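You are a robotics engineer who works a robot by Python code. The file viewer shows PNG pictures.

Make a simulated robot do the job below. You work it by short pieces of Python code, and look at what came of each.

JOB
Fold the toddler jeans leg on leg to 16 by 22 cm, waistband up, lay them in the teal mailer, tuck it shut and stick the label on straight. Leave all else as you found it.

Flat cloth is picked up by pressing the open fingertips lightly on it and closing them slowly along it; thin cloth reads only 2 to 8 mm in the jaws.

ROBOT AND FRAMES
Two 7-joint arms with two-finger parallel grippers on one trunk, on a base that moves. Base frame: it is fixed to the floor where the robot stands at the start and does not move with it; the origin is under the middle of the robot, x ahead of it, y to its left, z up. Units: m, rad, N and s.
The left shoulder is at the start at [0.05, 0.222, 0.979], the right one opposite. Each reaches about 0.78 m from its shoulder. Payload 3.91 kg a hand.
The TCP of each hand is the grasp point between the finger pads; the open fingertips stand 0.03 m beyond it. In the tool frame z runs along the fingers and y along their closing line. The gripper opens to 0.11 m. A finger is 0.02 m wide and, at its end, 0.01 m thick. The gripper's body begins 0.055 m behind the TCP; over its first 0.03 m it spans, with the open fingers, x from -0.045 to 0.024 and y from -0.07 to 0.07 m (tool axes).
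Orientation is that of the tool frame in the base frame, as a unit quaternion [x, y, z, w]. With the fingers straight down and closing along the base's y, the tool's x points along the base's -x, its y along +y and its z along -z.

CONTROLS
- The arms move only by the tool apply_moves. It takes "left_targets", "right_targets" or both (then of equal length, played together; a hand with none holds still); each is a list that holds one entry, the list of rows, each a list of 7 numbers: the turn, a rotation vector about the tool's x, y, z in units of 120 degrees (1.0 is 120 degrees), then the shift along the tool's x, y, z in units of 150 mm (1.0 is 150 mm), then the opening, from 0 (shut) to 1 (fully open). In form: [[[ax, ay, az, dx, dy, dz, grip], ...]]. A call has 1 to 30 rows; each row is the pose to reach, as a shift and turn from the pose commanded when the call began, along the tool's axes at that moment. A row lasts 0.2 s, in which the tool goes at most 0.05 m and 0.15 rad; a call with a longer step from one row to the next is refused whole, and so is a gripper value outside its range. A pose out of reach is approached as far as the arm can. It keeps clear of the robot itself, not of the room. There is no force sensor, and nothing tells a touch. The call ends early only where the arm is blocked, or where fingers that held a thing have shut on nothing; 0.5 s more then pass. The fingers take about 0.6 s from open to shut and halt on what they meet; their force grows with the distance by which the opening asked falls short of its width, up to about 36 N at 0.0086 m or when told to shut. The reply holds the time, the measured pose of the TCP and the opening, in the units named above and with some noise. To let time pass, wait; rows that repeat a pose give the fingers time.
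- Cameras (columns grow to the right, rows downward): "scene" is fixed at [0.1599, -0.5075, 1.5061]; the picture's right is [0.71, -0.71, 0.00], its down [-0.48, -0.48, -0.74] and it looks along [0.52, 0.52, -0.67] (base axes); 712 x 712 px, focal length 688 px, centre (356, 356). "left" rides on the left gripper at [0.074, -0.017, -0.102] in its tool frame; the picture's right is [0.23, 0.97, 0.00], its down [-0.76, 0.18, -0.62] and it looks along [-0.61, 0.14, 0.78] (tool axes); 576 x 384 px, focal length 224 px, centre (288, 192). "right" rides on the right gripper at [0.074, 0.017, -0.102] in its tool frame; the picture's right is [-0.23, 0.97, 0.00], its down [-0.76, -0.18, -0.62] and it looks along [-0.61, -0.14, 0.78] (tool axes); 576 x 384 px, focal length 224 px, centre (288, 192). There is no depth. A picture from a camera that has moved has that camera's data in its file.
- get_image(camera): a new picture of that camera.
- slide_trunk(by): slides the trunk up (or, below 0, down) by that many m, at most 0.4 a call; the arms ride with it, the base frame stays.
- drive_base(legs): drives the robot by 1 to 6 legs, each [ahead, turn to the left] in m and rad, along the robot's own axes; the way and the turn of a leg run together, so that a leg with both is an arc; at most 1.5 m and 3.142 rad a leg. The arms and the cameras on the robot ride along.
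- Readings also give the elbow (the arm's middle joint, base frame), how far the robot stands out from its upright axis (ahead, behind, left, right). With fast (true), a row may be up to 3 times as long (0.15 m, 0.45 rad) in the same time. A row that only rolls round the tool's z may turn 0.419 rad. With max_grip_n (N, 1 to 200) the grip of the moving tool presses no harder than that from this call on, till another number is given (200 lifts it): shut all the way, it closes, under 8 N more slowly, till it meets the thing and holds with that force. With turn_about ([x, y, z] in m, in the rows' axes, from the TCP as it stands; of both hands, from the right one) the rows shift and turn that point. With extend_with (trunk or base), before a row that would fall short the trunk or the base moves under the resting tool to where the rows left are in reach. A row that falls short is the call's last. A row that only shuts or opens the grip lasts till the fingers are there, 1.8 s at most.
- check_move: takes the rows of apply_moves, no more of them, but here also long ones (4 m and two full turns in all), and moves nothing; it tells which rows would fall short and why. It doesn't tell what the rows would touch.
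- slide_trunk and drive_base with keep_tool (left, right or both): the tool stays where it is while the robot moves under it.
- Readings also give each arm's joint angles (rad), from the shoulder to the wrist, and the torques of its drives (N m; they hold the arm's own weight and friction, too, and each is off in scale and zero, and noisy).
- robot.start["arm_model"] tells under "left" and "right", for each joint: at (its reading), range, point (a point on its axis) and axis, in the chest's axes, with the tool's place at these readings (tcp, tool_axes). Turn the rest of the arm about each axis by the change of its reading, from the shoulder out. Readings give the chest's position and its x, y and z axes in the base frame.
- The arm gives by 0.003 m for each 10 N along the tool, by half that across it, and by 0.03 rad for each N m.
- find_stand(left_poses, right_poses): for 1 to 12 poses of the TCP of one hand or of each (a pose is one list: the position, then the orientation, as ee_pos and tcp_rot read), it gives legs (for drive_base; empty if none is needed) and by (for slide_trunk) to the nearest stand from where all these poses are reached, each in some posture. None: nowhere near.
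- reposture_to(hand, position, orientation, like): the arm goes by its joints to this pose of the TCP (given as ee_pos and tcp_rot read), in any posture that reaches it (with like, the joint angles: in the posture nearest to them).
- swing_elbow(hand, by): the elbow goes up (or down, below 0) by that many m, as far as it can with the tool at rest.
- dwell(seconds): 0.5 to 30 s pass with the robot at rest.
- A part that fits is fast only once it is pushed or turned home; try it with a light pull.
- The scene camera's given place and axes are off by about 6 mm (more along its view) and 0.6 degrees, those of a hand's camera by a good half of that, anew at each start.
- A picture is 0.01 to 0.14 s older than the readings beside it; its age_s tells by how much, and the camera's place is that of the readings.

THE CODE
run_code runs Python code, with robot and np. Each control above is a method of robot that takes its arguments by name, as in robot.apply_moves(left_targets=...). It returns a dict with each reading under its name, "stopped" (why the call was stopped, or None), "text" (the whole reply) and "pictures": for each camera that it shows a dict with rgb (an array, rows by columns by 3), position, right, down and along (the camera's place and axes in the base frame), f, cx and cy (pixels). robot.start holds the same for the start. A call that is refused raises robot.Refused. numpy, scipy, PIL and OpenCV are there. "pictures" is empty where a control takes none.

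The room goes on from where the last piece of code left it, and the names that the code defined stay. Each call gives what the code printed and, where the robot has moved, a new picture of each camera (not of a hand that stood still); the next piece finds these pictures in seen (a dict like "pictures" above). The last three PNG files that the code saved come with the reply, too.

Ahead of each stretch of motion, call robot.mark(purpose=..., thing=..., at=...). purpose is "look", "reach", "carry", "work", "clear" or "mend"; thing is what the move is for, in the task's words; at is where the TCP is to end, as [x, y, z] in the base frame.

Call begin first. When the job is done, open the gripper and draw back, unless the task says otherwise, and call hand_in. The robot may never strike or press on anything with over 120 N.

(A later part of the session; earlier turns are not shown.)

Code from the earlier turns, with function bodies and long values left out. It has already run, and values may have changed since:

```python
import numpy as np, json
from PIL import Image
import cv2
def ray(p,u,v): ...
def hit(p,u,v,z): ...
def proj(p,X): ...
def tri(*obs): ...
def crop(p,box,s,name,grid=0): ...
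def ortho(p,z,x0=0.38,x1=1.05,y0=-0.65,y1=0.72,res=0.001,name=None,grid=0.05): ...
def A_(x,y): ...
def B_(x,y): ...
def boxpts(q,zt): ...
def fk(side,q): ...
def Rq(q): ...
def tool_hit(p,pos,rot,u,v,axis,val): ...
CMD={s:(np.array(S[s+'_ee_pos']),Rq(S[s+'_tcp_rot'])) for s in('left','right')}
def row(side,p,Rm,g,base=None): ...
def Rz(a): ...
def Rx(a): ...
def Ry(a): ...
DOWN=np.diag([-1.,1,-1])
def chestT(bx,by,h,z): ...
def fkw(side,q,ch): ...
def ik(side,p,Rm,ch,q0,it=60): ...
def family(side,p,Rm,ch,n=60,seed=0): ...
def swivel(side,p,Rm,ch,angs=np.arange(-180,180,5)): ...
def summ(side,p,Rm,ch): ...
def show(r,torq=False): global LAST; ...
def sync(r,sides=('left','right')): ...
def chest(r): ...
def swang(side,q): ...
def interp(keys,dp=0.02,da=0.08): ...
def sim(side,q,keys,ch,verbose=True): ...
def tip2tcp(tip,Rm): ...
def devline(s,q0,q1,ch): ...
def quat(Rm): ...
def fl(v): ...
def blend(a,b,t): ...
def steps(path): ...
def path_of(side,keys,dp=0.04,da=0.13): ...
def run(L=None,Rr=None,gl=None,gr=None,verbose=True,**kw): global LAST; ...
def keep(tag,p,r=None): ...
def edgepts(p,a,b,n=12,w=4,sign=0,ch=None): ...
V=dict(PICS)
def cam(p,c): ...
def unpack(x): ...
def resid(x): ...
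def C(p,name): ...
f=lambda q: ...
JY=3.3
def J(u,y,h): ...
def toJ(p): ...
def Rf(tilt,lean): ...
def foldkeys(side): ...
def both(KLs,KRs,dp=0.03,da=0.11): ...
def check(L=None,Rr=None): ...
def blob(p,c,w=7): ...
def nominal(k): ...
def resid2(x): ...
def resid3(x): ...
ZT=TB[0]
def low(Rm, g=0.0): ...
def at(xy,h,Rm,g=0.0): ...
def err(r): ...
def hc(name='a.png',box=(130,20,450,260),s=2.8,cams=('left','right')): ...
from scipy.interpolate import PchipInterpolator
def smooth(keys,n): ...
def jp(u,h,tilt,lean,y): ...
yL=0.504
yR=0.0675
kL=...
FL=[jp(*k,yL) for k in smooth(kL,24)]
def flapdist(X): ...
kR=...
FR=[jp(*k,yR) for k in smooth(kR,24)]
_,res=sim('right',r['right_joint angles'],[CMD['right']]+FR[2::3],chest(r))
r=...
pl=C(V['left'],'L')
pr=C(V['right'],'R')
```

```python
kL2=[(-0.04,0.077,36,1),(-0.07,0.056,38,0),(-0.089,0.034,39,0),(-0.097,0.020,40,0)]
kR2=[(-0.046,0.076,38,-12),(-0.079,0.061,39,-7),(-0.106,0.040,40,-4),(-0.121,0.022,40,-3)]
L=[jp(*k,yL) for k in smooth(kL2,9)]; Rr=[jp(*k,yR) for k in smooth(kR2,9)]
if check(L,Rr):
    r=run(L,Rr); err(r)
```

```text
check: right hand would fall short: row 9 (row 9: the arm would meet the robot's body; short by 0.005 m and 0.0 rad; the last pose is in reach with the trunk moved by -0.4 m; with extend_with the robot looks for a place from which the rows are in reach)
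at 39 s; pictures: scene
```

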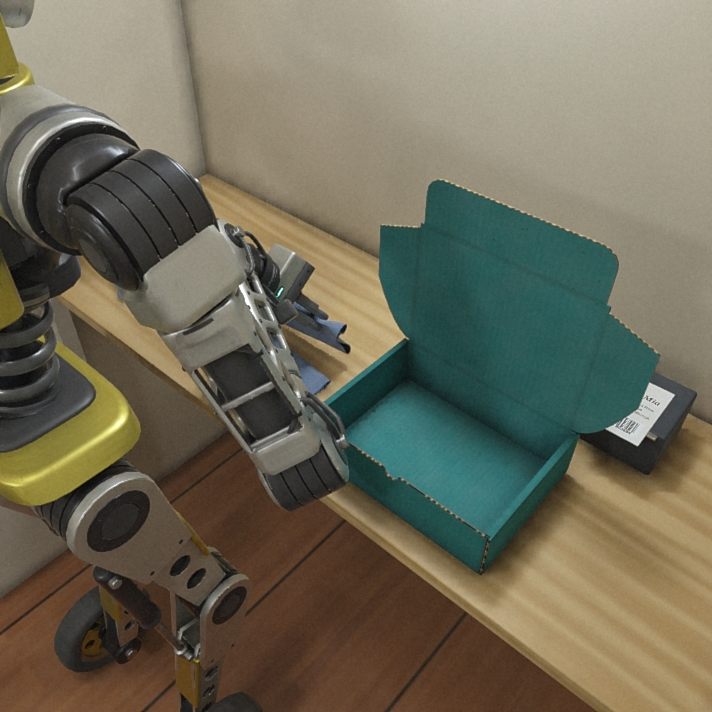

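```python
kR2=[(-0.046,0.076,38,-12),(-0.079,0.061,37,-7),(-0.106,0.040,35,-3),(-0.121,0.022,33,0)]
Rr=[jp(*k,yR) for k in smooth(kR2,9)]
if check(L,Rr):
    r=run(L,Rr); err(r); hc(box=(130,0,500,260),s=2.4)
```

```text
check: every row is in reach
t 41.0 stopped None base [0.3144, 0.1651, 0.059] chest [0.3177, 0.1674, 1.22] out [0.31, 0.29, 0.36, 0.46]
  left [0.5806, 0.4972, 0.8418] [0.682, -0.648, 0.233, -0.247] gap 0.0065 elb [0.178, 0.426, 0.981] q [-0.693, 0.129, 0.319, 2.311, 0.419, -0.976, 1.384] 
  right [0.5843, 0.0606, 0.8462] [0.696, -0.658, 0.196, -0.209] gap 0.0068 elb [0.386, -0.216, 0.971] q [-0.063, 0.644, -1.045, 2.363, -0.283, -1.525, -0.41] 
  err left [ 0.5 -0.1  0.1] mm [ 0.002  0.005 -0.006] [-1.14, 2.88, 2.93, 5.01, -0.4, 0.68, 0.05] gap 0.0065
  err right [0.1 1.  0.3] mm [ 0.003 -0.005 -0.001] [2.45, 3.5, 1.57, 4.99, -0.65, -0.21, 0.1] gap 0.0068
at 41 s; pictures: scene, right, left, a.png
```

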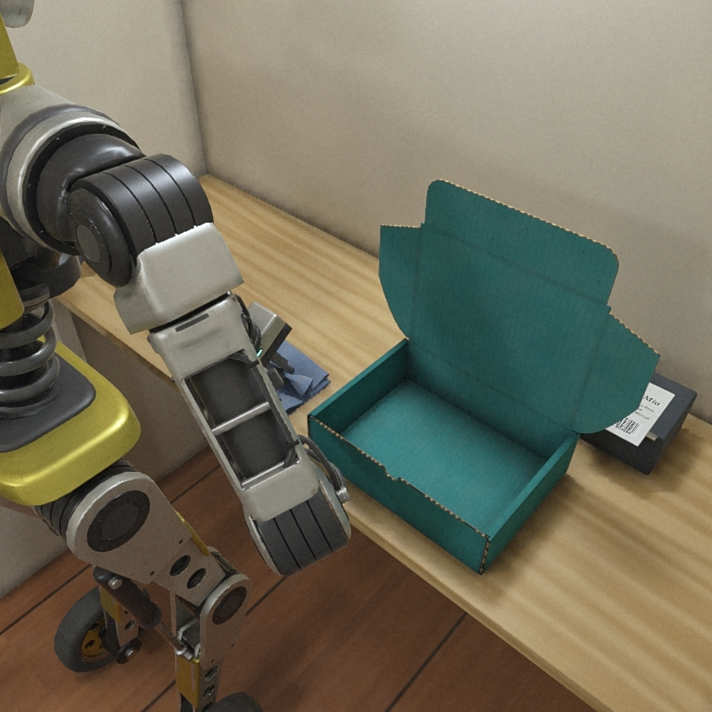

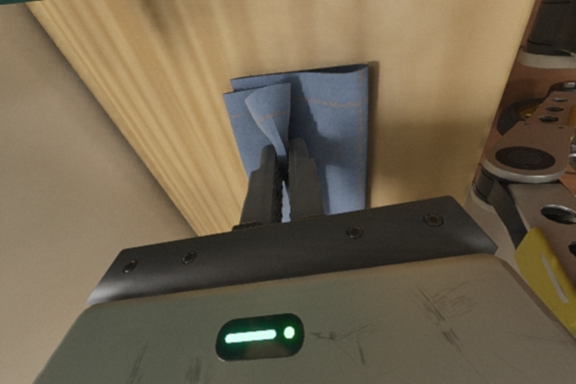

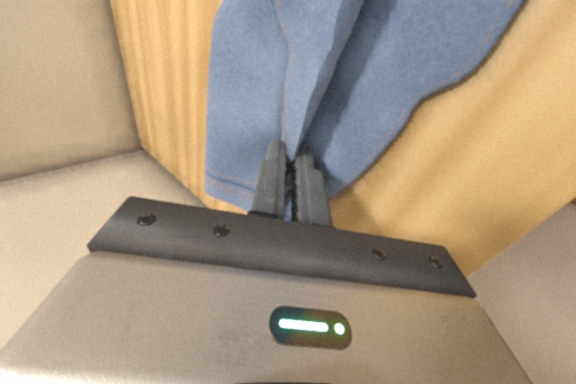

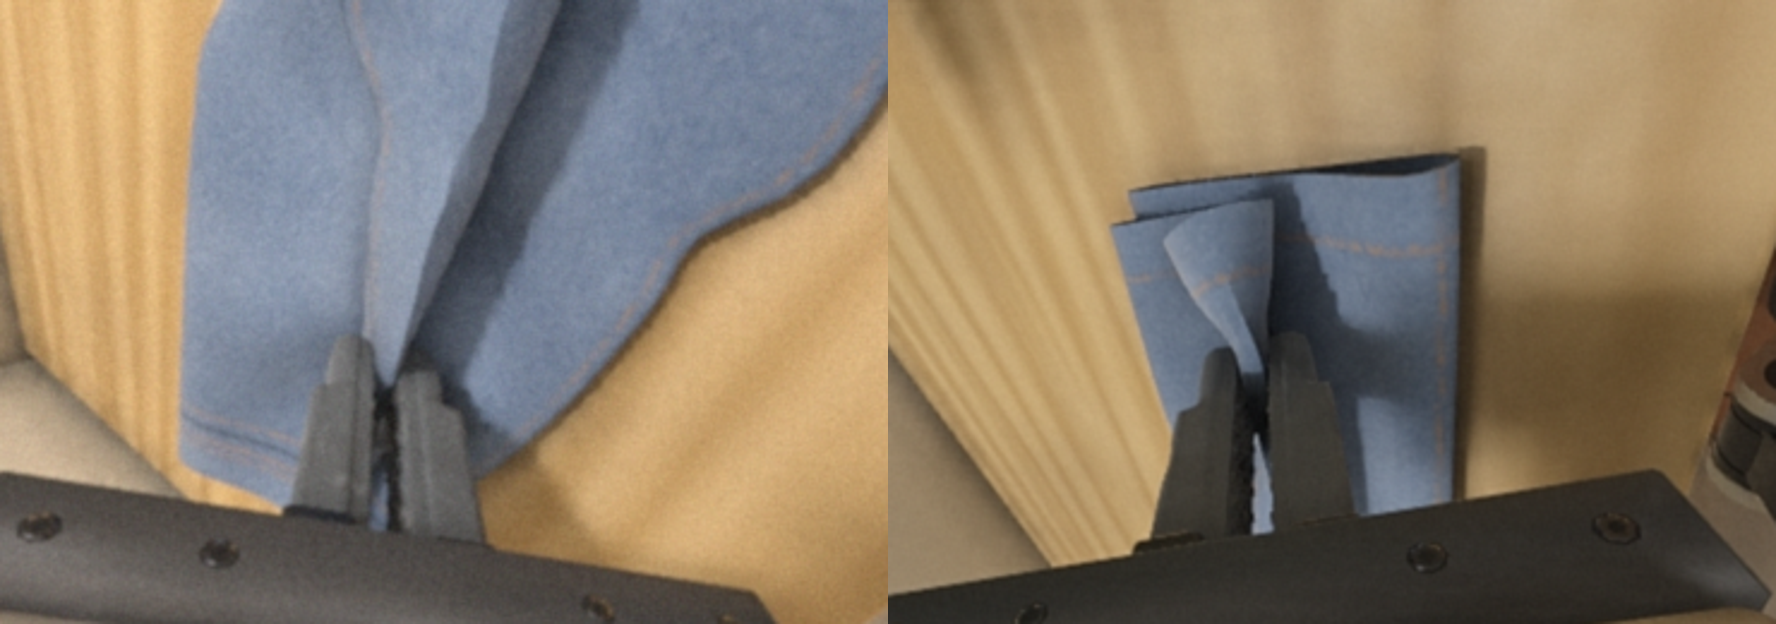

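```python
def jp2(u,h,tilt,lean,y,g,which=1):
    """place the inner-face tip of the far (+u) finger (which=1) or the near one (-1)"""
    Rm=Rf(tilt,lean); d=-Rm[:,1]*which  # tool -y points to +u
    return (tip2tcp(J(u,y,h)-d*g/2,Rm),Rm)
n=7; gs=np.linspace(0.012,0.058,n)
L=[jp2(-0.094+0.006*t,0.0225,40-33*t,0,yL,g) for t,g in zip(np.linspace(1/n,1,n),gs)]
Rr=[jp2(-0.118+0.012*t,0.024,33-27*t,0,yR,g) for t,g in zip(np.linspace(1/n,1,n),gs)]
print(steps([CMD['left']]+L),steps([CMD['right']]+Rr))
robot.mark(purpose='work',thing='toddler jeans (lay the leg flat)',at=fl(Rr[-1][0]))
if check(L,Rr):
    r=run(L,Rr,gl=list(gs/0.11),gr=list(gs/0.11)); err(r); hc(box=(130,0,500,260),s=2.4)
```

```text
(np.float64(0.00215138027319885), 0.08227980759401848) (np.float64(0.001590529785786377), 0.06731984257692429)
check: every row is in reach
t 42.8 stopped None base [0.3145, 0.1651, 0.059] chest [0.3179, 0.1674, 1.2197] out [0.33, 0.29, 0.37, 0.43]
  left [0.5763, 0.4976, 0.8482] [0.727, -0.684, 0.044, -0.046] gap 0.0575 elb [0.279, 0.481, 0.945] q [-0.318, 0.304, 0.213, 2.248, 0.377, -1.831, 1.6] 
  right [0.5837, 0.0593, 0.8494] [0.726, -0.686, 0.037, -0.039] gap 0.0578 elb [0.428, -0.184, 0.957] q [0.096, 0.522, -0.824, 2.288, 0.351, -1.862, -0.562] 
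  err left [0.4 0.5 0.7] mm [-0.001 -0.005  0.003] [2.54, 4.43, 1.84, 4.33, 0.01, 0.13, 0.1] gap 0.0575
  err right [ 0.1 -0.3 -0.1] mm [-0.    -0.003 -0.001] [4.84, 0.96, 1.76, 4.6, -0.02, 0.06, 0.03] gap 0.0578
at 43 s; pictures: scene, right, left, a.png
```

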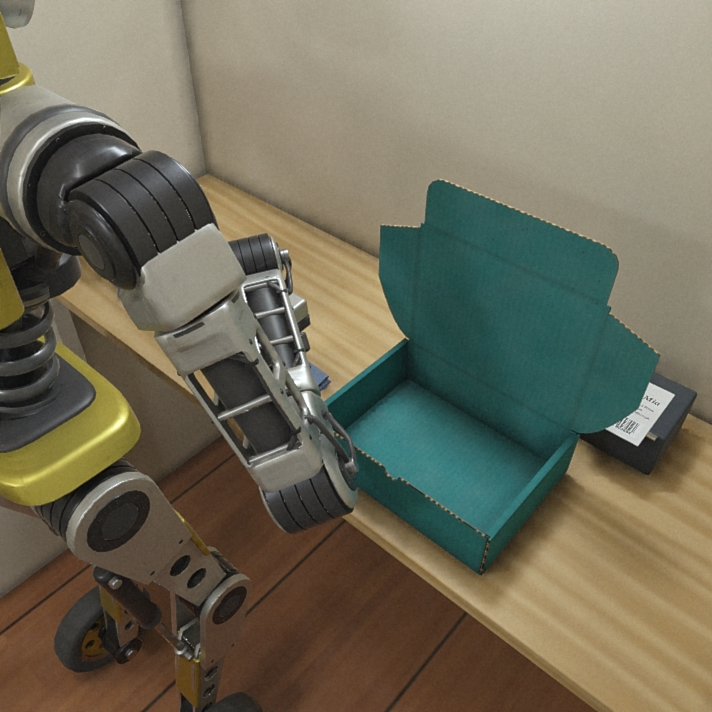

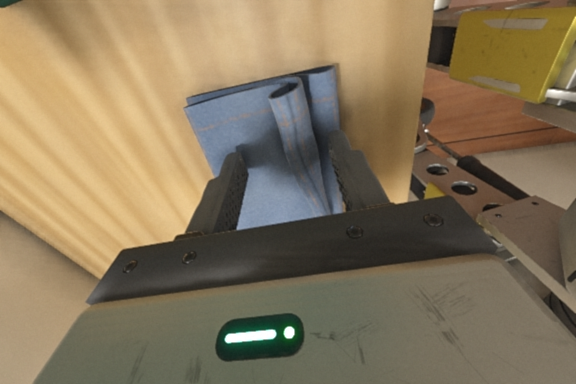

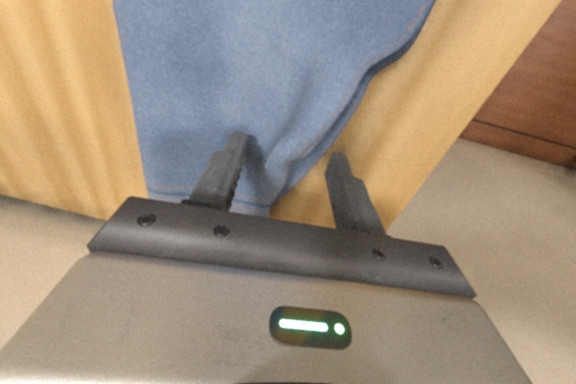

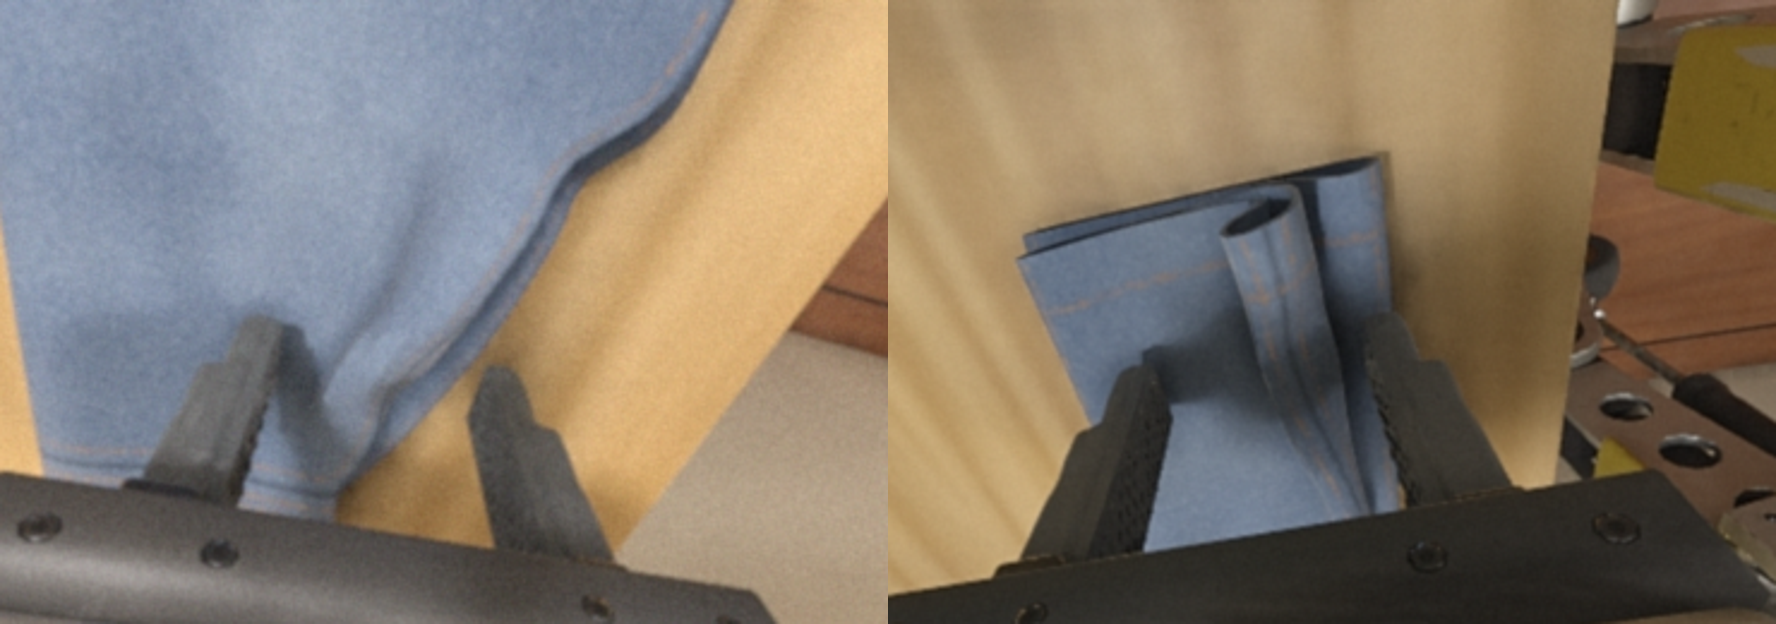

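```python
g=0.058
kR3=[(-0.106,0.024,6,yR),(-0.118,0.018,3,0.060),(-0.14,0.017,0,0.056),(-0.165,0.018,-2,0.056),(-0.182,0.024,-3,0.056),(-0.186,0.045,-3,0.058)]
Rr=[jp2(u,h,t,0,y,g) for u,h,t,y in smooth(kR3,10)]
L=[blend(CMD['left'],jp2(-0.07,0.075,15,0,0.495,g),t) for t in np.linspace(0.1,1,10)]
sim('right',r['right_joint angles'],[CMD['right']]+Rr[1::2],chest(r)); sim('left',r['left_joint angles'],[CMD['left'],L[-1]],chest(r))
robot.mark(purpose='work',thing='toddler jeans (stroke the seam flat)',at=fl(Rr[-1][0]))
if check(L,Rr):
    r=run(L,Rr); err(r); hc(box=(60,0,500,260),s=2)
```

```text
[0.573 0.051 0.845] q [ 0.07  0.54 -0.8   2.29  0.4  -1.87 -0.57] sw 51 elb [ 0.423 -0.19   0.959] ely -0.190 -0.187 
    [0.553 0.046 0.846] q [ 0.04  0.56 -0.8   2.32  0.43 -1.9  -0.55] sw 51 elb [ 0.414 -0.195  0.96 ] ely -0.195 -0.192 
    [0.529 0.045 0.848] q [-0.01  0.57 -0.81  2.37  0.43 -1.92 -0.52] sw 52 elb [ 0.402 -0.199  0.961] ely -0.199 -0.196 
    [0.513 0.044 0.854] q [-0.04  0.58 -0.82  2.42  0.42 -1.95 -0.5 ] sw 52 elb [ 0.394 -0.201  0.962] ely -0.201 -0.200 
    [0.509 0.046 0.875] q [ 0.1   0.63 -0.93  2.48  0.53 -1.98 -0.34] sw 58 elb [ 0.428 -0.212  0.972] ely -0.212 -0.199 
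    [0.591 0.489 0.895] q [-0.28  0.3   0.24  2.39  0.39 -1.87  1.63] sw 11 elb [0.288 0.48  0.942] ely 0.480 0.481 
check: every row is in reach
t 45.3 stopped None base [0.3144, 0.165, 0.059] chest [0.3176, 0.1674, 1.2188] out [0.34, 0.29, 0.37, 0.45]
  left [0.591, 0.4888, 0.8953] [0.72, -0.681, 0.092, -0.096] gap 0.0575 elb [0.288, 0.479, 0.941] q [-0.283, 0.291, 0.243, 2.389, 0.394, -1.868, 1.621] 
  right [0.5088, 0.045, 0.8755] [0.726, -0.687, -0.019, 0.018] gap 0.0578 elb [0.413, -0.204, 0.964] q [0.037, 0.595, -0.864, 2.482, 0.497, -2.009, -0.403] 
  err left [-0.1 -0.1  0.1] mm [-0.001 -0.005 -0.002] [2.35, 4.22, 2.45, 4.62, 0.02, 0.28, 0.04] gap 0.0575
  err right [-0.  -0.7  0.3] mm [ 0.003  0.    -0.002] [3.38, 2.23, 1.51, 4.46, 0.09, 0.08, 0.07] gap 0.0578
at 45 s; pictures: scene, right, left, a.png
```

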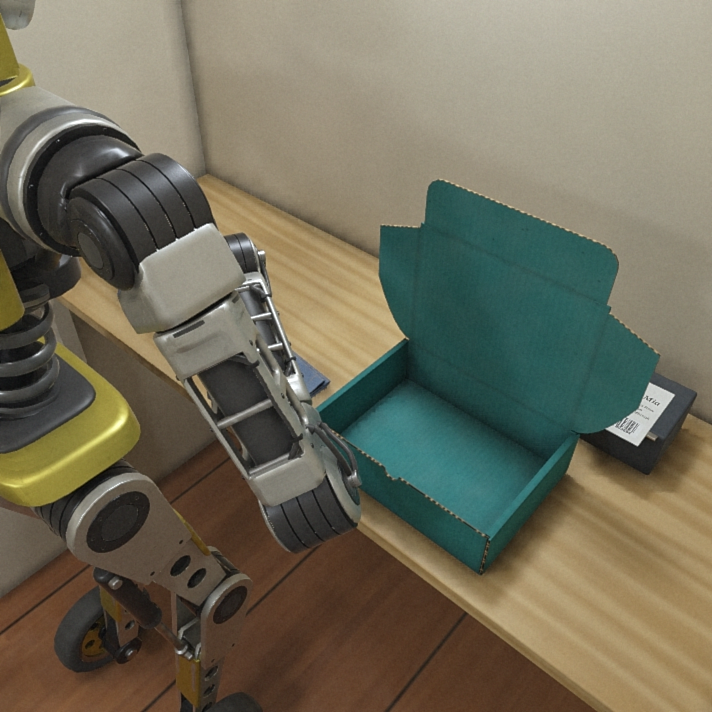

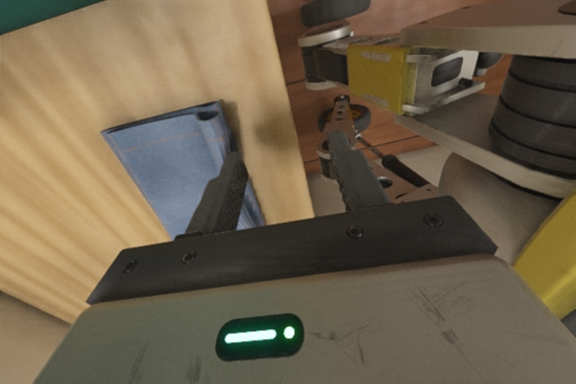

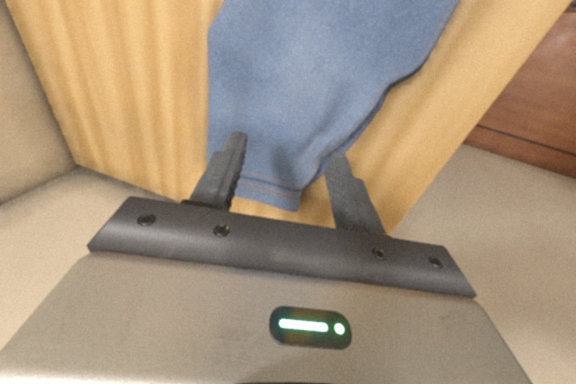

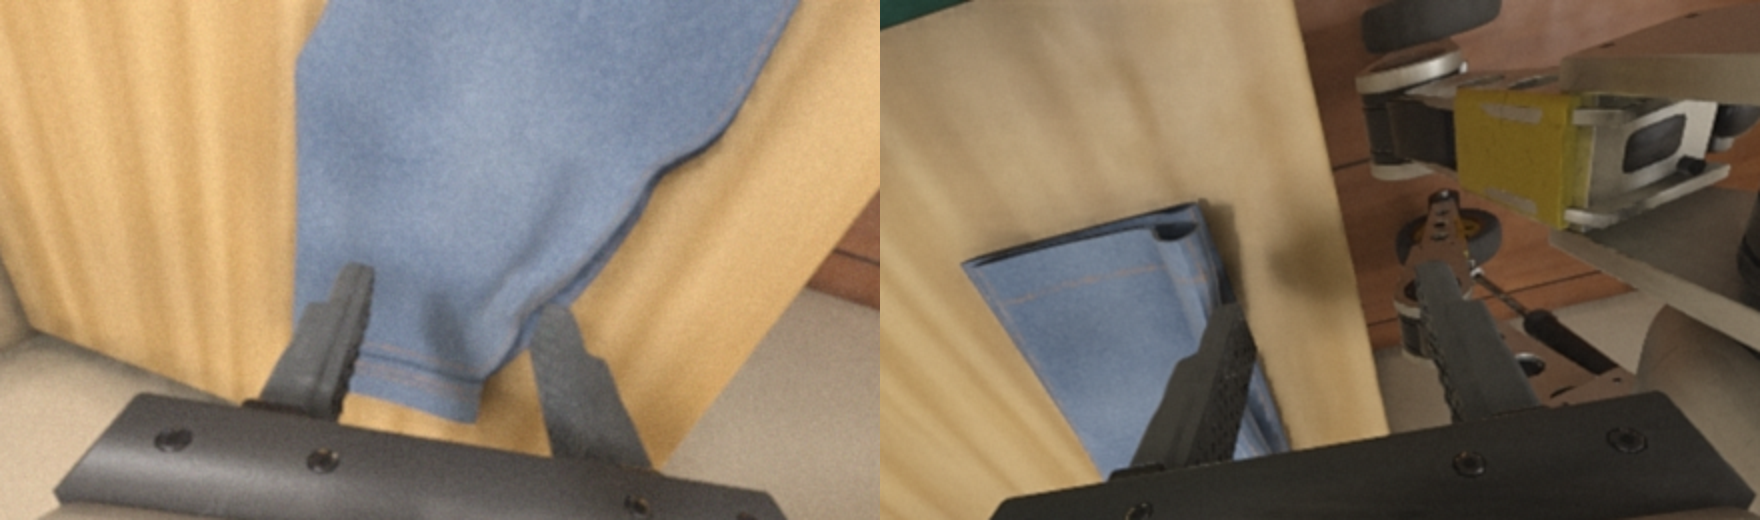

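```python
def Rg(lean,tilt=0,yaw=0): return Rz(JY)@Ry(-tilt)@Rx(lean)@Rz(yaw)@DOWN   # closing along the jeans; lean>0: hand leans to -y
def jg(u,y,h,lean,tilt=0): Rm=Rg(lean,tilt); return (tip2tcp(J(u,y,h),Rm),Rm)
rel={s_:np.array(r[s_+'_joint angles']) for s_ in('left','right')}
for st in ((0.206,0.075,-0.2,1.2195),(0.21,0.04,0.0,1.2195)):
    ch=chestT(*st); print('=====',st)
    p,Rt,_,_=fkw('right',rel['right'],ch)
    KRr=[(p,Rt),jg(-0.12,0.04,0.04,10,10),jg(-0.12,0.04,0.0,10),jg(-0.115,0.17,0.12,-10,15),jg(-0.11,0.29,0.03,-30,15),jg(-0.11,0.33,0.06,-10,15),jg(-0.09,0.19,0.0,5,0),jg(-0.09,0.19,0.14,0,15),jg(-0.10,-0.27,0.14,0,15),jg(-0.09,-0.27,0.01,0,10)]
    sim('right',rel['right'],KRr,ch)
    p,Rt,_,_=fkw('left',rel['left'],ch)
    KLl=[(p,Rt),jg(-0.058,0.56,0.04,-8,5),jg(-0.058,0.56,0.0,-8),jg(-0.06,0.39,0.15,10,20),jg(-0.06,0.23,0.04,30,10),jg(-0.09,0.37,0.07,0,10),jg(-0.09,0.37,0.0,0,0),jg(-0.09,0.37,0.14,0,15),jg(-0.10,-0.09,0.14,0,15),jg(-0.09,-0.09,0.01,0,10)]
    print('left'); sim('left',rel['left'],KLl,ch)
```

```text
===== (0.206, 0.075, -0.2, 1.2195)
    [0.598 0.028 0.868] q [ 0.35 -0.08 -0.66  1.68  0.25 -1.77  0.48] sw 24 elb [ 0.333 -0.139  0.948] ely -0.313 -0.139 
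    [0.603 0.028 0.828] q [ 0.41 -0.13 -0.63  1.43  0.31 -1.77  0.44] sw 24 elb [ 0.351 -0.129  0.957] ely -0.137 -0.129 
    [0.593 0.168 0.947] q [ 0.97 -0.38 -1.33  1.29  0.56 -1.89  1.19] sw 66 elb [ 0.456 -0.071  1.071] ely -0.125 -0.060 
    [0.591 0.298 0.854] q [ 1.15 -0.38 -1.72  1.31  0.85 -1.66  1.49] sw 105 elb [ 0.476 -0.075  1.107] ely -0.077 -0.073 ERR 0.148
    [0.588 0.328 0.887] q [ 1.15 -0.38 -1.63  1.39  0.85 -1.66  1.46] sw 96 elb [ 0.477 -0.075  1.109] ely -0.075 -0.075 ERR 0.146
    [0.625 0.182 0.829] q [ 1.01 -0.38 -1.51  0.77  1.06 -1.33  0.96] sw 86 elb [ 0.472 -0.074  1.099] ely -0.075 -0.069 ERR 0.134
    [0.617 0.184 0.968] q [ 1.22 -0.32 -1.45  1.28  0.93 -1.61  1.28] sw 79 elb [ 0.488 -0.095  1.126] ely -0.095 -0.072 ERR 0.010
    [ 0.633 -0.276  0.968] q [ 1.16  0.97 -1.26  1.78  1.21 -1.36  0.52] sw 80 elb [ 0.331 -0.417  1.152] ely -0.417 -0.105 
    [ 0.646 -0.275  0.838] q [ 1.    0.8  -1.36  1.46  1.12 -1.16  0.43] sw 82 elb [ 0.356 -0.385  1.103] ely -0.416 -0.385 
left
    [0.632 0.561 0.868] q [-0.21  0.94  0.42  1.44  1.09 -1.55 -0.1 ] sw 33 elb [0.332 0.527 1.051] ely 0.390 0.527 
    [0.635 0.561 0.828] q [-0.07  0.93  0.24  1.27  1.06 -1.53 -0.14] sw 31 elb [0.354 0.518 1.045] ely 0.518 0.525 
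    [0.633 0.381 0.976] q [-0.01  0.93  0.06  2.26  0.68 -1.86  0.7 ] sw 49 elb [0.365 0.513 1.042] ely 0.513 0.521 
    [0.648 0.211 0.864] q [ 0.87  0.57 -1.31  1.71  0.69 -1.98  1.33] sw 77 elb [0.527 0.385 1.056] ely 0.385 0.509 
    [0.609 0.365 0.898] q [ 0.62  1.46 -1.08  2.13  1.08 -1.15  1.02] sw 87 elb [0.394 0.564 1.184] ely 0.398 0.564 
    [0.614 0.365 0.829] q [ 0.6   1.27 -1.13  1.86  1.16 -1.18  0.87] sw 82 elb [0.42  0.543 1.137] ely 0.543 0.561 
    [0.606 0.364 0.968] q [ 0.71  1.6  -1.    2.29  1.16 -1.2   1.05] sw 91 elb [0.372 0.572 1.22 ] ely 0.546 0.572 
    [ 0.623 -0.096  0.968] q [ 1.11 -0.1  -1.26  1.39  0.77 -1.81  1.55] sw 66 elb [0.551 0.183 1.094] ely 0.183 0.570 
    [ 0.635 -0.095  0.838] q [ 0.95 -0.13 -1.35  1.07  0.72 -1.49  1.42] sw 74 elb [0.524 0.179 1.053] ely 0.179 0.186 
===== (0.21, 0.04, 0.0, 1.2195)
    [0.598 0.028 0.868] q [ 0.26 -0.03 -0.58  1.82  0.18 -1.81  0.58] sw 21 elb [ 0.352 -0.161  0.937] ely -0.339 -0.161 
    [0.603 0.028 0.828] q [ 0.31 -0.07 -0.53  1.59  0.26 -1.81  0.54] sw 20 elb [ 0.367 -0.151  0.943] ely -0.159 -0.151 
    [0.593 0.168 0.947] q [ 0.91 -0.31 -1.22  1.35  0.48 -1.98  1.26] sw 58 elb [ 0.484 -0.075  1.054] ely -0.146 -0.073 ERR 0.003
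    [0.591 0.298 0.854] q [ 1.08 -0.38 -1.56  1.09  0.8  -1.6   1.44] sw 89 elb [ 0.497 -0.053  1.093] ely -0.065 -0.053 ERR 0.124
    [0.588 0.328 0.887] q [ 1.08 -0.38 -1.56  1.13  0.8  -1.38  1.44] sw 89 elb [ 0.497 -0.053  1.093] ely -0.053 -0.053 ERR 0.120
    [0.625 0.182 0.829] q [ 0.98 -0.25 -1.42  0.91  0.98 -1.37  1.1 ] sw 79 elb [ 0.497 -0.089  1.064] ely -0.089 -0.053 ERR 0.084
    [0.617 0.184 0.968] q [ 1.19 -0.21 -1.4   1.36  0.89 -1.68  1.41] sw 75 elb [ 0.528 -0.102  1.116] ely -0.104 -0.092 
    [ 0.633 -0.276  0.968] q [ 1.03  1.25 -1.19  2.02  1.2  -1.32  0.71] sw 83 elb [ 0.359 -0.459  1.169] ely -0.459 -0.112 
    [ 0.646 -0.275  0.838] q [ 0.87  1.06 -1.31  1.71  1.07 -1.13  0.65] sw 83 elb [ 0.388 -0.432  1.119] ely -0.458 -0.432 
left
    [0.632 0.561 0.868] q [ 0.34  0.88 -0.02  1.19  0.98 -1.59 -0.22] sw 34 elb [0.342 0.492 1.048] ely 0.359 0.492 
    [0.635 0.561 0.828] q [ 0.45  0.82 -0.12  0.98  0.92 -1.57 -0.29] sw 31 elb [0.368 0.478 1.044] ely 0.478 0.489 
    [0.633 0.381 0.976] q [ 0.32  0.78 -0.2   2.09  0.6  -1.88  0.51] sw 44 elb [0.346 0.469 1.022] ely 0.469 0.485 
    [0.648 0.211 0.864] q [ 0.83  0.4  -1.22  1.59  0.5  -1.98  1.08] sw 71 elb [0.472 0.359 1.034] ely 0.359 0.464 
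    [0.609 0.365 0.898] q [ 0.55  1.16 -0.83  1.97  1.04 -1.37  0.75] sw 74 elb [0.341 0.529 1.113] ely 0.372 0.529 
    [0.614 0.365 0.829] q [ 0.57  0.98 -0.91  1.68  1.05 -1.4   0.62] sw 69 elb [0.366 0.501 1.076] ely 0.501 0.525 
    [0.606 0.364 0.968] q [ 0.62  1.26 -0.74  2.12  1.12 -1.43  0.81] sw 76 elb [0.332 0.542 1.144] ely 0.505 0.542 
    [ 0.623 -0.096  0.968] q [ 1.03 -0.24 -1.21  1.34  0.65 -1.83  1.37] sw 59 elb [0.507 0.172 1.079] ely 0.172 0.538 
    [ 0.635 -0.095  0.838] q [ 0.88 -0.27 -1.3   1.    0.61 -1.5   1.25] sw 70 elb [0.481 0.164 1.045] ely 0.164 0.174
at 45 s; pictures: none, as the robot has not moved
```

```python
ch=chest(r)
KRr=[CMD['right'],jg(-0.125,0.04,0.05,5,12),jg(-0.122,0.04,0.0,9,8),jg(-0.122,0.07,0.05,0,18),jg(-0.118,0.168,0.10,-15,22),jg(-0.118,0.245,0.065,-25,15),jg(-0.118,0.276,0.03,-28,12),jg(-0.118,0.33,0.03,0,12),jg(-0.10,0.15,0.10,0,22)]
sim('right',rel['right'],KRr,ch)
KLl=[CMD['left'],jg(-0.058,0.555,0.05,-5,12),jg(-0.058,0.562,0.0,-8,8),jg(-0.058,0.52,0.07,0,18),jg(-0.058,0.41,0.13,12,28),jg(-0.058,0.31,0.09,22,25),jg(-0.058,0.27,0.045,28,20),jg(-0.058,0.21,0.045,5,18),jg(-0.07,0.33,0.11,0,25)]
print('left'); sim('left',rel['left'],KLl,ch);
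print(check(Rr=interp(KRr[:7],0.03,0.12))); print(check(L=interp(KLl[:7],0.03,0.12)))
```

```text
[0.592 0.03  0.878] q [-0.21  0.35 -0.41  2.43  0.21 -1.86  0.59] sw 28 elb [ 0.348 -0.149  0.939] ely -0.209 -0.149 
    [0.597 0.028 0.828] q [-0.25  0.36 -0.35  2.27  0.32 -1.69  0.53] sw 28 elb [ 0.337 -0.153  0.942] ely -0.153 -0.150 
    [0.59  0.062 0.877] q [-0.19  0.28 -0.63  2.41 -0.09 -1.85  0.66] sw 31 elb [ 0.349 -0.125  0.932] ely -0.150 -0.125 
    [0.586 0.168 0.926] q [-0.21 -0.31 -0.9   2.12 -0.92 -1.99  0.44] sw 11 elb [0.33  0.052 0.944] ely -0.115 0.052 
    [0.586 0.25  0.89 ] q [-0.06 -0.37 -1.    1.7  -0.81 -1.99  0.72] sw 27 elb [0.369 0.071 0.947] ely 0.060 0.071 ERR 0.033
    [0.585 0.283 0.855] q [ 0.12 -0.37 -1.07  1.45 -0.54 -1.99  0.95] sw 41 elb [0.415 0.075 0.951] ely 0.071 0.075 ERR 0.039
    [0.582 0.323 0.858] q [ 0.21 -0.33 -1.09  1.58 -0.16 -1.87  1.06] sw 40 elb [0.44  0.067 0.951] ely 0.067 0.077 ERR 0.035
    [0.606 0.144 0.927] q [-0.09 -0.09 -0.78  2.32 -0.43 -1.99  0.52] sw 17 elb [ 0.365 -0.011  0.924] ely -0.011 0.060 
left
    [0.629 0.554 0.878] q [-0.27  0.85  0.15  2.08  0.9  -1.52  0.27] sw 42 elb [0.306 0.615 1.027] ely 0.483 0.615 
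    [0.631 0.563 0.828] q [-0.22  0.81  0.07  1.88  0.92 -1.45  0.16] sw 39 elb [0.315 0.608 1.016] ely 0.608 0.614 
    [0.628 0.516 0.897] q [-0.28  0.81  0.08  2.27  0.7  -1.54  0.43] sw 42 elb [0.303 0.607 1.018] ely 0.607 0.608 
    [0.63  0.4   0.955] q [ 0.4   0.79 -0.84  2.48  0.34 -1.97  1.09] sw 61 elb [0.439 0.599 1.022] ely 0.574 0.605 ERR 0.007
    [0.638 0.295 0.914] q [ 1.18  0.39 -1.78  2.16  0.75 -1.97  1.86] sw 104 elb [0.607 0.504 1.106] ely 0.504 0.605 
    [0.644 0.252 0.869] q [ 1.09  0.18 -1.8   1.85  0.8  -1.97  1.82] sw 107 elb [0.612 0.443 1.079] ely 0.443 0.495 
    [0.646 0.204 0.872] q [ 1.08  0.28 -1.72  1.98  0.73 -1.66  1.75] sw 100 elb [0.605 0.471 1.079] ely 0.445 0.471 
    [0.624 0.325 0.936] q [ 1.18  0.82 -1.72  2.47  0.63 -1.57  1.69] sw 96 elb [0.541 0.608 1.134] ely 0.480 0.608 
check: right hand would fall short: row 28 (row 28: the arm would meet the robot's body; short by 0.004 m and 0.0 rad; the last pose is in reach with the trunk moved by -0.05 m; with extend_with the robot looks for a place from which the rows are in reach)
False
check: every row is in reach
True
at 45 s; pictures: scene
```

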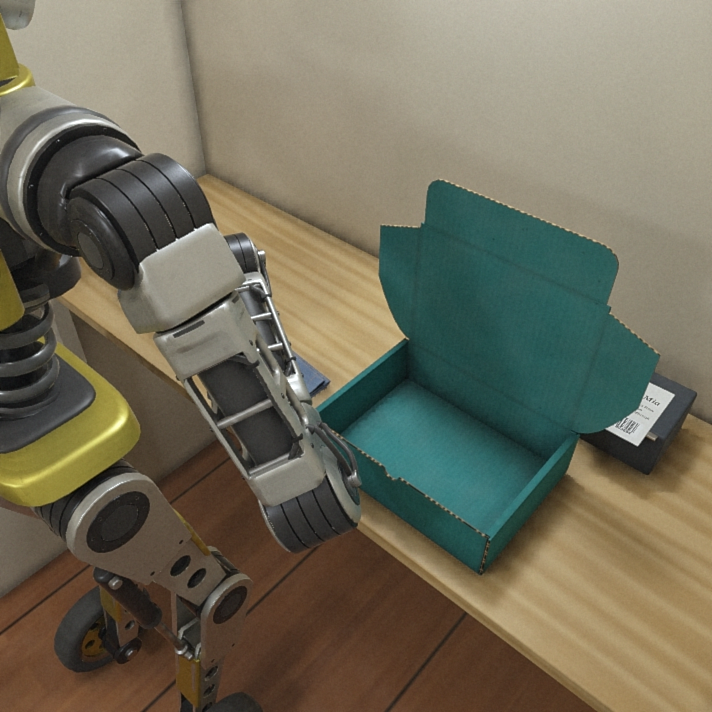

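```python
K=(np.array([0.655,0.315,0.935]),Rf(28,0))
P=path_of('left',[K],0.035,0.12)
_,res=sim('left',r['left_joint angles'],[CMD['left'],K],chest(r)); print(max(p[1][3][1] for p in res))
robot.mark(purpose='reach',thing='toddler jeans (hems)',at=[0.60,0.035,0.83])
if check(L=P):
    r=run(L=P); V['L6']=robot.get_image(camera='left')['pictures']['left']
    r=robot.drive_base(legs=[[-0.03,0.0],[-0.10,1.15],[-0.075,0.0],[0.025,-1.21]]); show(r); sync(r)
    Image.fromarray(V['L6']['rgb']).save('a.png')
```

```text
[0.655 0.315 0.935] q [-0.04  0.05 -0.44  2.38 -0.19 -1.87  1.92] sw 14 elb [0.36  0.398 0.921] ely 0.398 0.475 
0.47515745151366867
check: every row is in reach
t 47.0 stopped None base [0.3144, 0.1651, 0.059] chest [0.3176, 0.1675, 1.2195] out [0.4, 0.29, 0.29, 0.45]
  left [0.6549, 0.3146, 0.9359] [0.707, -0.664, 0.165, -0.177] gap 0.0575 elb [0.361, 0.399, 0.921] q [-0.035, 0.051, -0.45, 2.377, -0.19, -1.874, 1.93] 
  right [0.5091, 0.0453, 0.8753] [0.726, -0.687, -0.02, 0.018] gap 0.0578 elb [0.412, -0.204, 0.9649] q [0.033, 0.595, -0.864, 2.478, 0.496, -2.004, -0.407] 
t 54.3 stopped None base [0.2056, 0.0556, 0.01] chest [0.2036, 0.0528, 1.2195] out [0.4, 0.29, 0.29, 0.45]
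  left [0.5482, 0.1831, 0.9354] [0.686, -0.686, 0.171, -0.171] gap 0.0575 elb [0.258, 0.283, 0.921] q [-0.038, 0.052, -0.443, 2.377, -0.178, -1.871, 1.922] 
  right [0.388, -0.0794, 0.8753] [0.708, -0.706, -0.02, 0.018] gap 0.0578 elb [0.279, -0.323, 0.965] q [0.033, 0.597, -0.864, 2.48, 0.496, -2.005, -0.407]
at 54 s; pictures: scene, right, left, a.png
```

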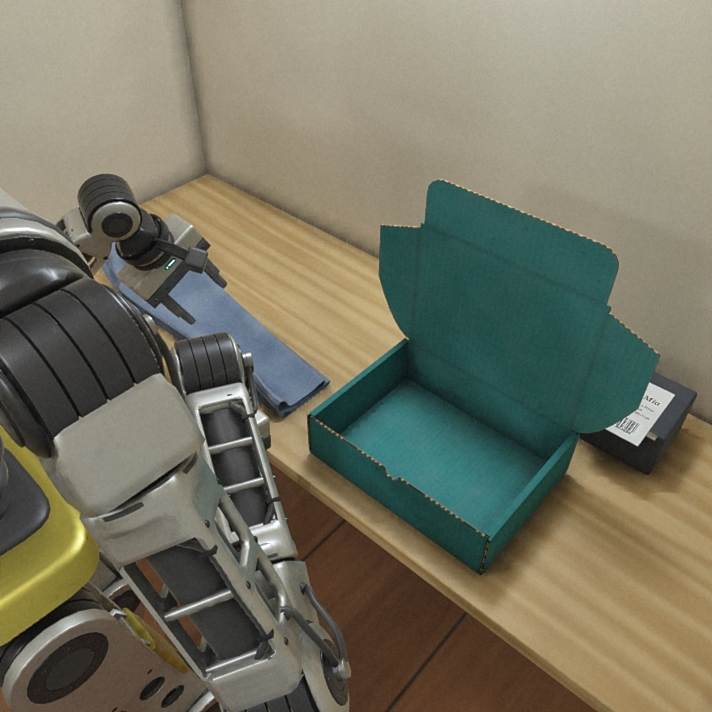

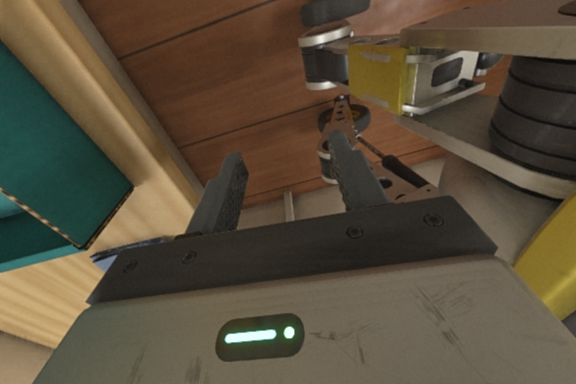

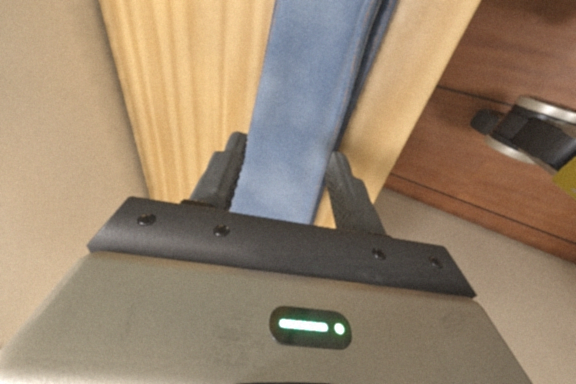

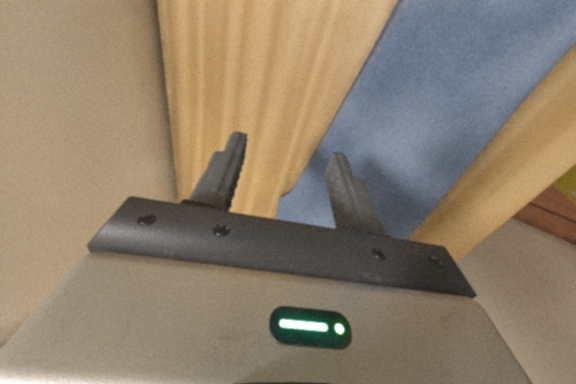

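```python
V['S7']=seen['scene']; V['L7']=seen['left']; V['R7']=seen['right']
def orthoJ(p,h,name=None,u0=-0.23,u1=0.06,y0=-0.04,y1=0.64,res=0.0005,grid=0.02):
    us=np.arange(u1,u0,-res); ys=np.arange(y1,y0,-res); Y,U=np.meshgrid(ys,us); a=np.radians(JY)
    X=np.stack([0.6935+(0.55-Y)*np.tan(a)+U*np.cos(a),Y+U*np.sin(a),np.full_like(U,ZT+h)],-1)
    uv=proj(p,X).astype(np.float32); uv[(X-p['position'])@p['along']<0.01]=-10
    im=cv2.remap(np.ascontiguousarray(p['rgb']),uv[...,0]-.5,uv[...,1]-.5,cv2.INTER_CUBIC); ov=im.copy()
    for x in np.arange(np.ceil(u0/grid)*grid,u1,grid):
        k=int(round((u1-x)/res)); cv2.line(ov,(0,k),(im.shape[1],k),(255,0,0),1); cv2.putText(im,'%.2f'%x,(0,k-2),0,.35,(255,255,0),1); cv2.putText(ov,'%.2f'%x,(0,k-2),0,.35,(255,255,0),1)
    for y in np.arange(np.ceil(y0/grid)*grid,y1,grid):
        k=int(round((y1-y)/res)); cv2.line(ov,(k,0),(k,im.shape[0]),(255,0,0),1); cv2.putText(im,'%.2f'%y,(k+2,10),0,.35,(255,255,0),1); cv2.putText(ov,'%.2f'%y,(k+2,10),0,.35,(255,255,0),1)
    im=cv2.addWeighted(ov,.22,im,.78,0)
    if name: Image.fromarray(im).save(name)
    return im
a=orthoJ(C(V['S7'],'S'),0.012); b=orthoJ(C(V['L6'],'L'),0.012); c=orthoJ(C(V['L7'],'L'),0.012)
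Image.fromarray(np.vstack([a,b])).save('a.png'); Image.fromarray(c).save('b.png')
crop(V['S7'],(230,340,350,430),9,'c.png',10)
ch=chest(r)
KLl=[CMD['left'],jg(-0.125,0.04,0.05,5,12),jg(-0.122,0.04,0.0,9,8),jg(-0.122,0.07,0.05,0,18),jg(-0.118,0.168,0.10,-15,22),jg(-0.118,0.245,0.065,-25,15),jg(-0.118,0.276,0.03,-30,12),jg(-0.118,0.33,0.03,0,12),
jg(-0.058,0.555,0.05,-5,12),jg(-0.058,0.562,0.0,-8,8),jg(-0.058,0.52,0.07,0,18),jg(-0.058,0.41,0.13,12,24),jg(-0.058,0.31,0.09,22,22),jg(-0.058,0.27,0.045,28,15),jg(-0.058,0.21,0.045,5,15),jg(-0.09,0.37,0.07,0,12),jg(-0.09,0.37,0.0,0,8),jg(-0.09,0.37,0.14,0,15),jg(-0.10,-0.09,0.14,0,15),jg(-0.09,-0.09,0.01,0,10)]
sim('left',r['left_joint angles'],KLl,ch);
```

```text
[0.592 0.03  0.878] q [ 0.53 -0.06 -0.95  1.63  0.18 -1.94  1.02] sw 42 elb [0.41  0.243 0.969] ely 0.243 0.287 
    [0.597 0.028 0.828] q [ 0.53 -0.1  -0.96  1.41  0.18 -1.85  1.01] sw 45 elb [0.41  0.231 0.971] ely 0.231 0.242 
    [0.59  0.062 0.877] q [ 0.45  0.1  -0.93  1.83  0.16 -1.84  1.01] sw 44 elb [0.391 0.29  0.956] ely 0.240 0.290 
    [0.586 0.168 0.926] q [ 0.28  0.47 -0.59  2.21  0.51 -1.65  0.84] sw 41 elb [0.34  0.403 0.965] ely 0.299 0.403 
    [0.586 0.25  0.89 ] q [ 0.09  0.69 -0.29  2.07  0.94 -1.4   0.55] sw 42 elb [0.289 0.461 0.989] ely 0.411 0.461 
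    [0.585 0.284 0.854] q [ 0.02  0.72 -0.22  1.9   1.12 -1.31  0.34] sw 41 elb [0.273 0.469 0.994] ely 0.463 0.469 
    [0.582 0.323 0.858] q [ 0.16  0.76 -0.43  2.03  0.64 -1.6   0.66] sw 48 elb [0.302 0.474 1.003] ely 0.471 0.476 
    [0.629 0.554 0.878] q [ 0.22  1.02 -0.14  1.4   1.11 -1.38 -0.04] sw 49 elb [0.303 0.528 1.069] ely 0.479 0.528 
    [0.631 0.563 0.828] q [ 0.33  0.92 -0.22  1.15  1.11 -1.37 -0.19] sw 42 elb [0.327 0.511 1.052] ely 0.511 0.525 
    [0.628 0.516 0.897] q [ 0.09  1.05 -0.1   1.68  0.99 -1.32  0.19] sw 53 elb [0.282 0.533 1.072] ely 0.514 0.533 
    [0.632 0.4   0.956] q [ 0.31  0.9  -0.35  2.08  0.59 -1.69  0.64] sw 53 elb [0.326 0.506 1.045] ely 0.506 0.533 
    [0.64  0.295 0.914] q [ 0.5   0.56 -0.74  1.96  0.21 -1.94  0.8 ] sw 51 elb [0.388 0.422 0.999] ely 0.422 0.500 
    [0.646 0.252 0.869] q [ 0.59  0.38 -0.9   1.69  0.17 -1.99  0.85] sw 53 elb [0.417 0.374 0.992] ely 0.374 0.415 
    [0.648 0.204 0.873] q [ 0.5   0.39 -0.74  1.8   0.38 -1.78  0.81] sw 45 elb [0.398 0.377 0.981] ely 0.374 0.377 
    [0.608 0.364 0.898] q [ 0.25  0.84 -0.35  1.98  0.78 -1.64  0.57] sw 50 elb [0.317 0.493 1.026] ely 0.385 0.493 
    [0.61  0.365 0.828] q [ 0.23  0.76 -0.43  1.78  0.72 -1.53  0.51] sw 48 elb [0.318 0.476 1.008] ely 0.476 0.491 
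    [0.606 0.364 0.968] q [ 0.33  0.88 -0.27  2.1   0.88 -1.78  0.63] sw 51 elb [0.33  0.503 1.043] ely 0.478 0.503 
    [ 0.623 -0.096  0.968] q [ 0.96 -0.34 -1.12  1.25  0.5  -1.84  1.27] sw 51 elb [0.483 0.163 1.07 ] ely 0.163 0.498 
    [ 0.635 -0.095  0.838] q [ 0.84 -0.37 -1.18  0.87  0.48 -1.49  1.16] sw 61 elb [0.46  0.153 1.045] ely 0.153 0.164
at 54 s; pictures: a.png, b.png, c.png
```

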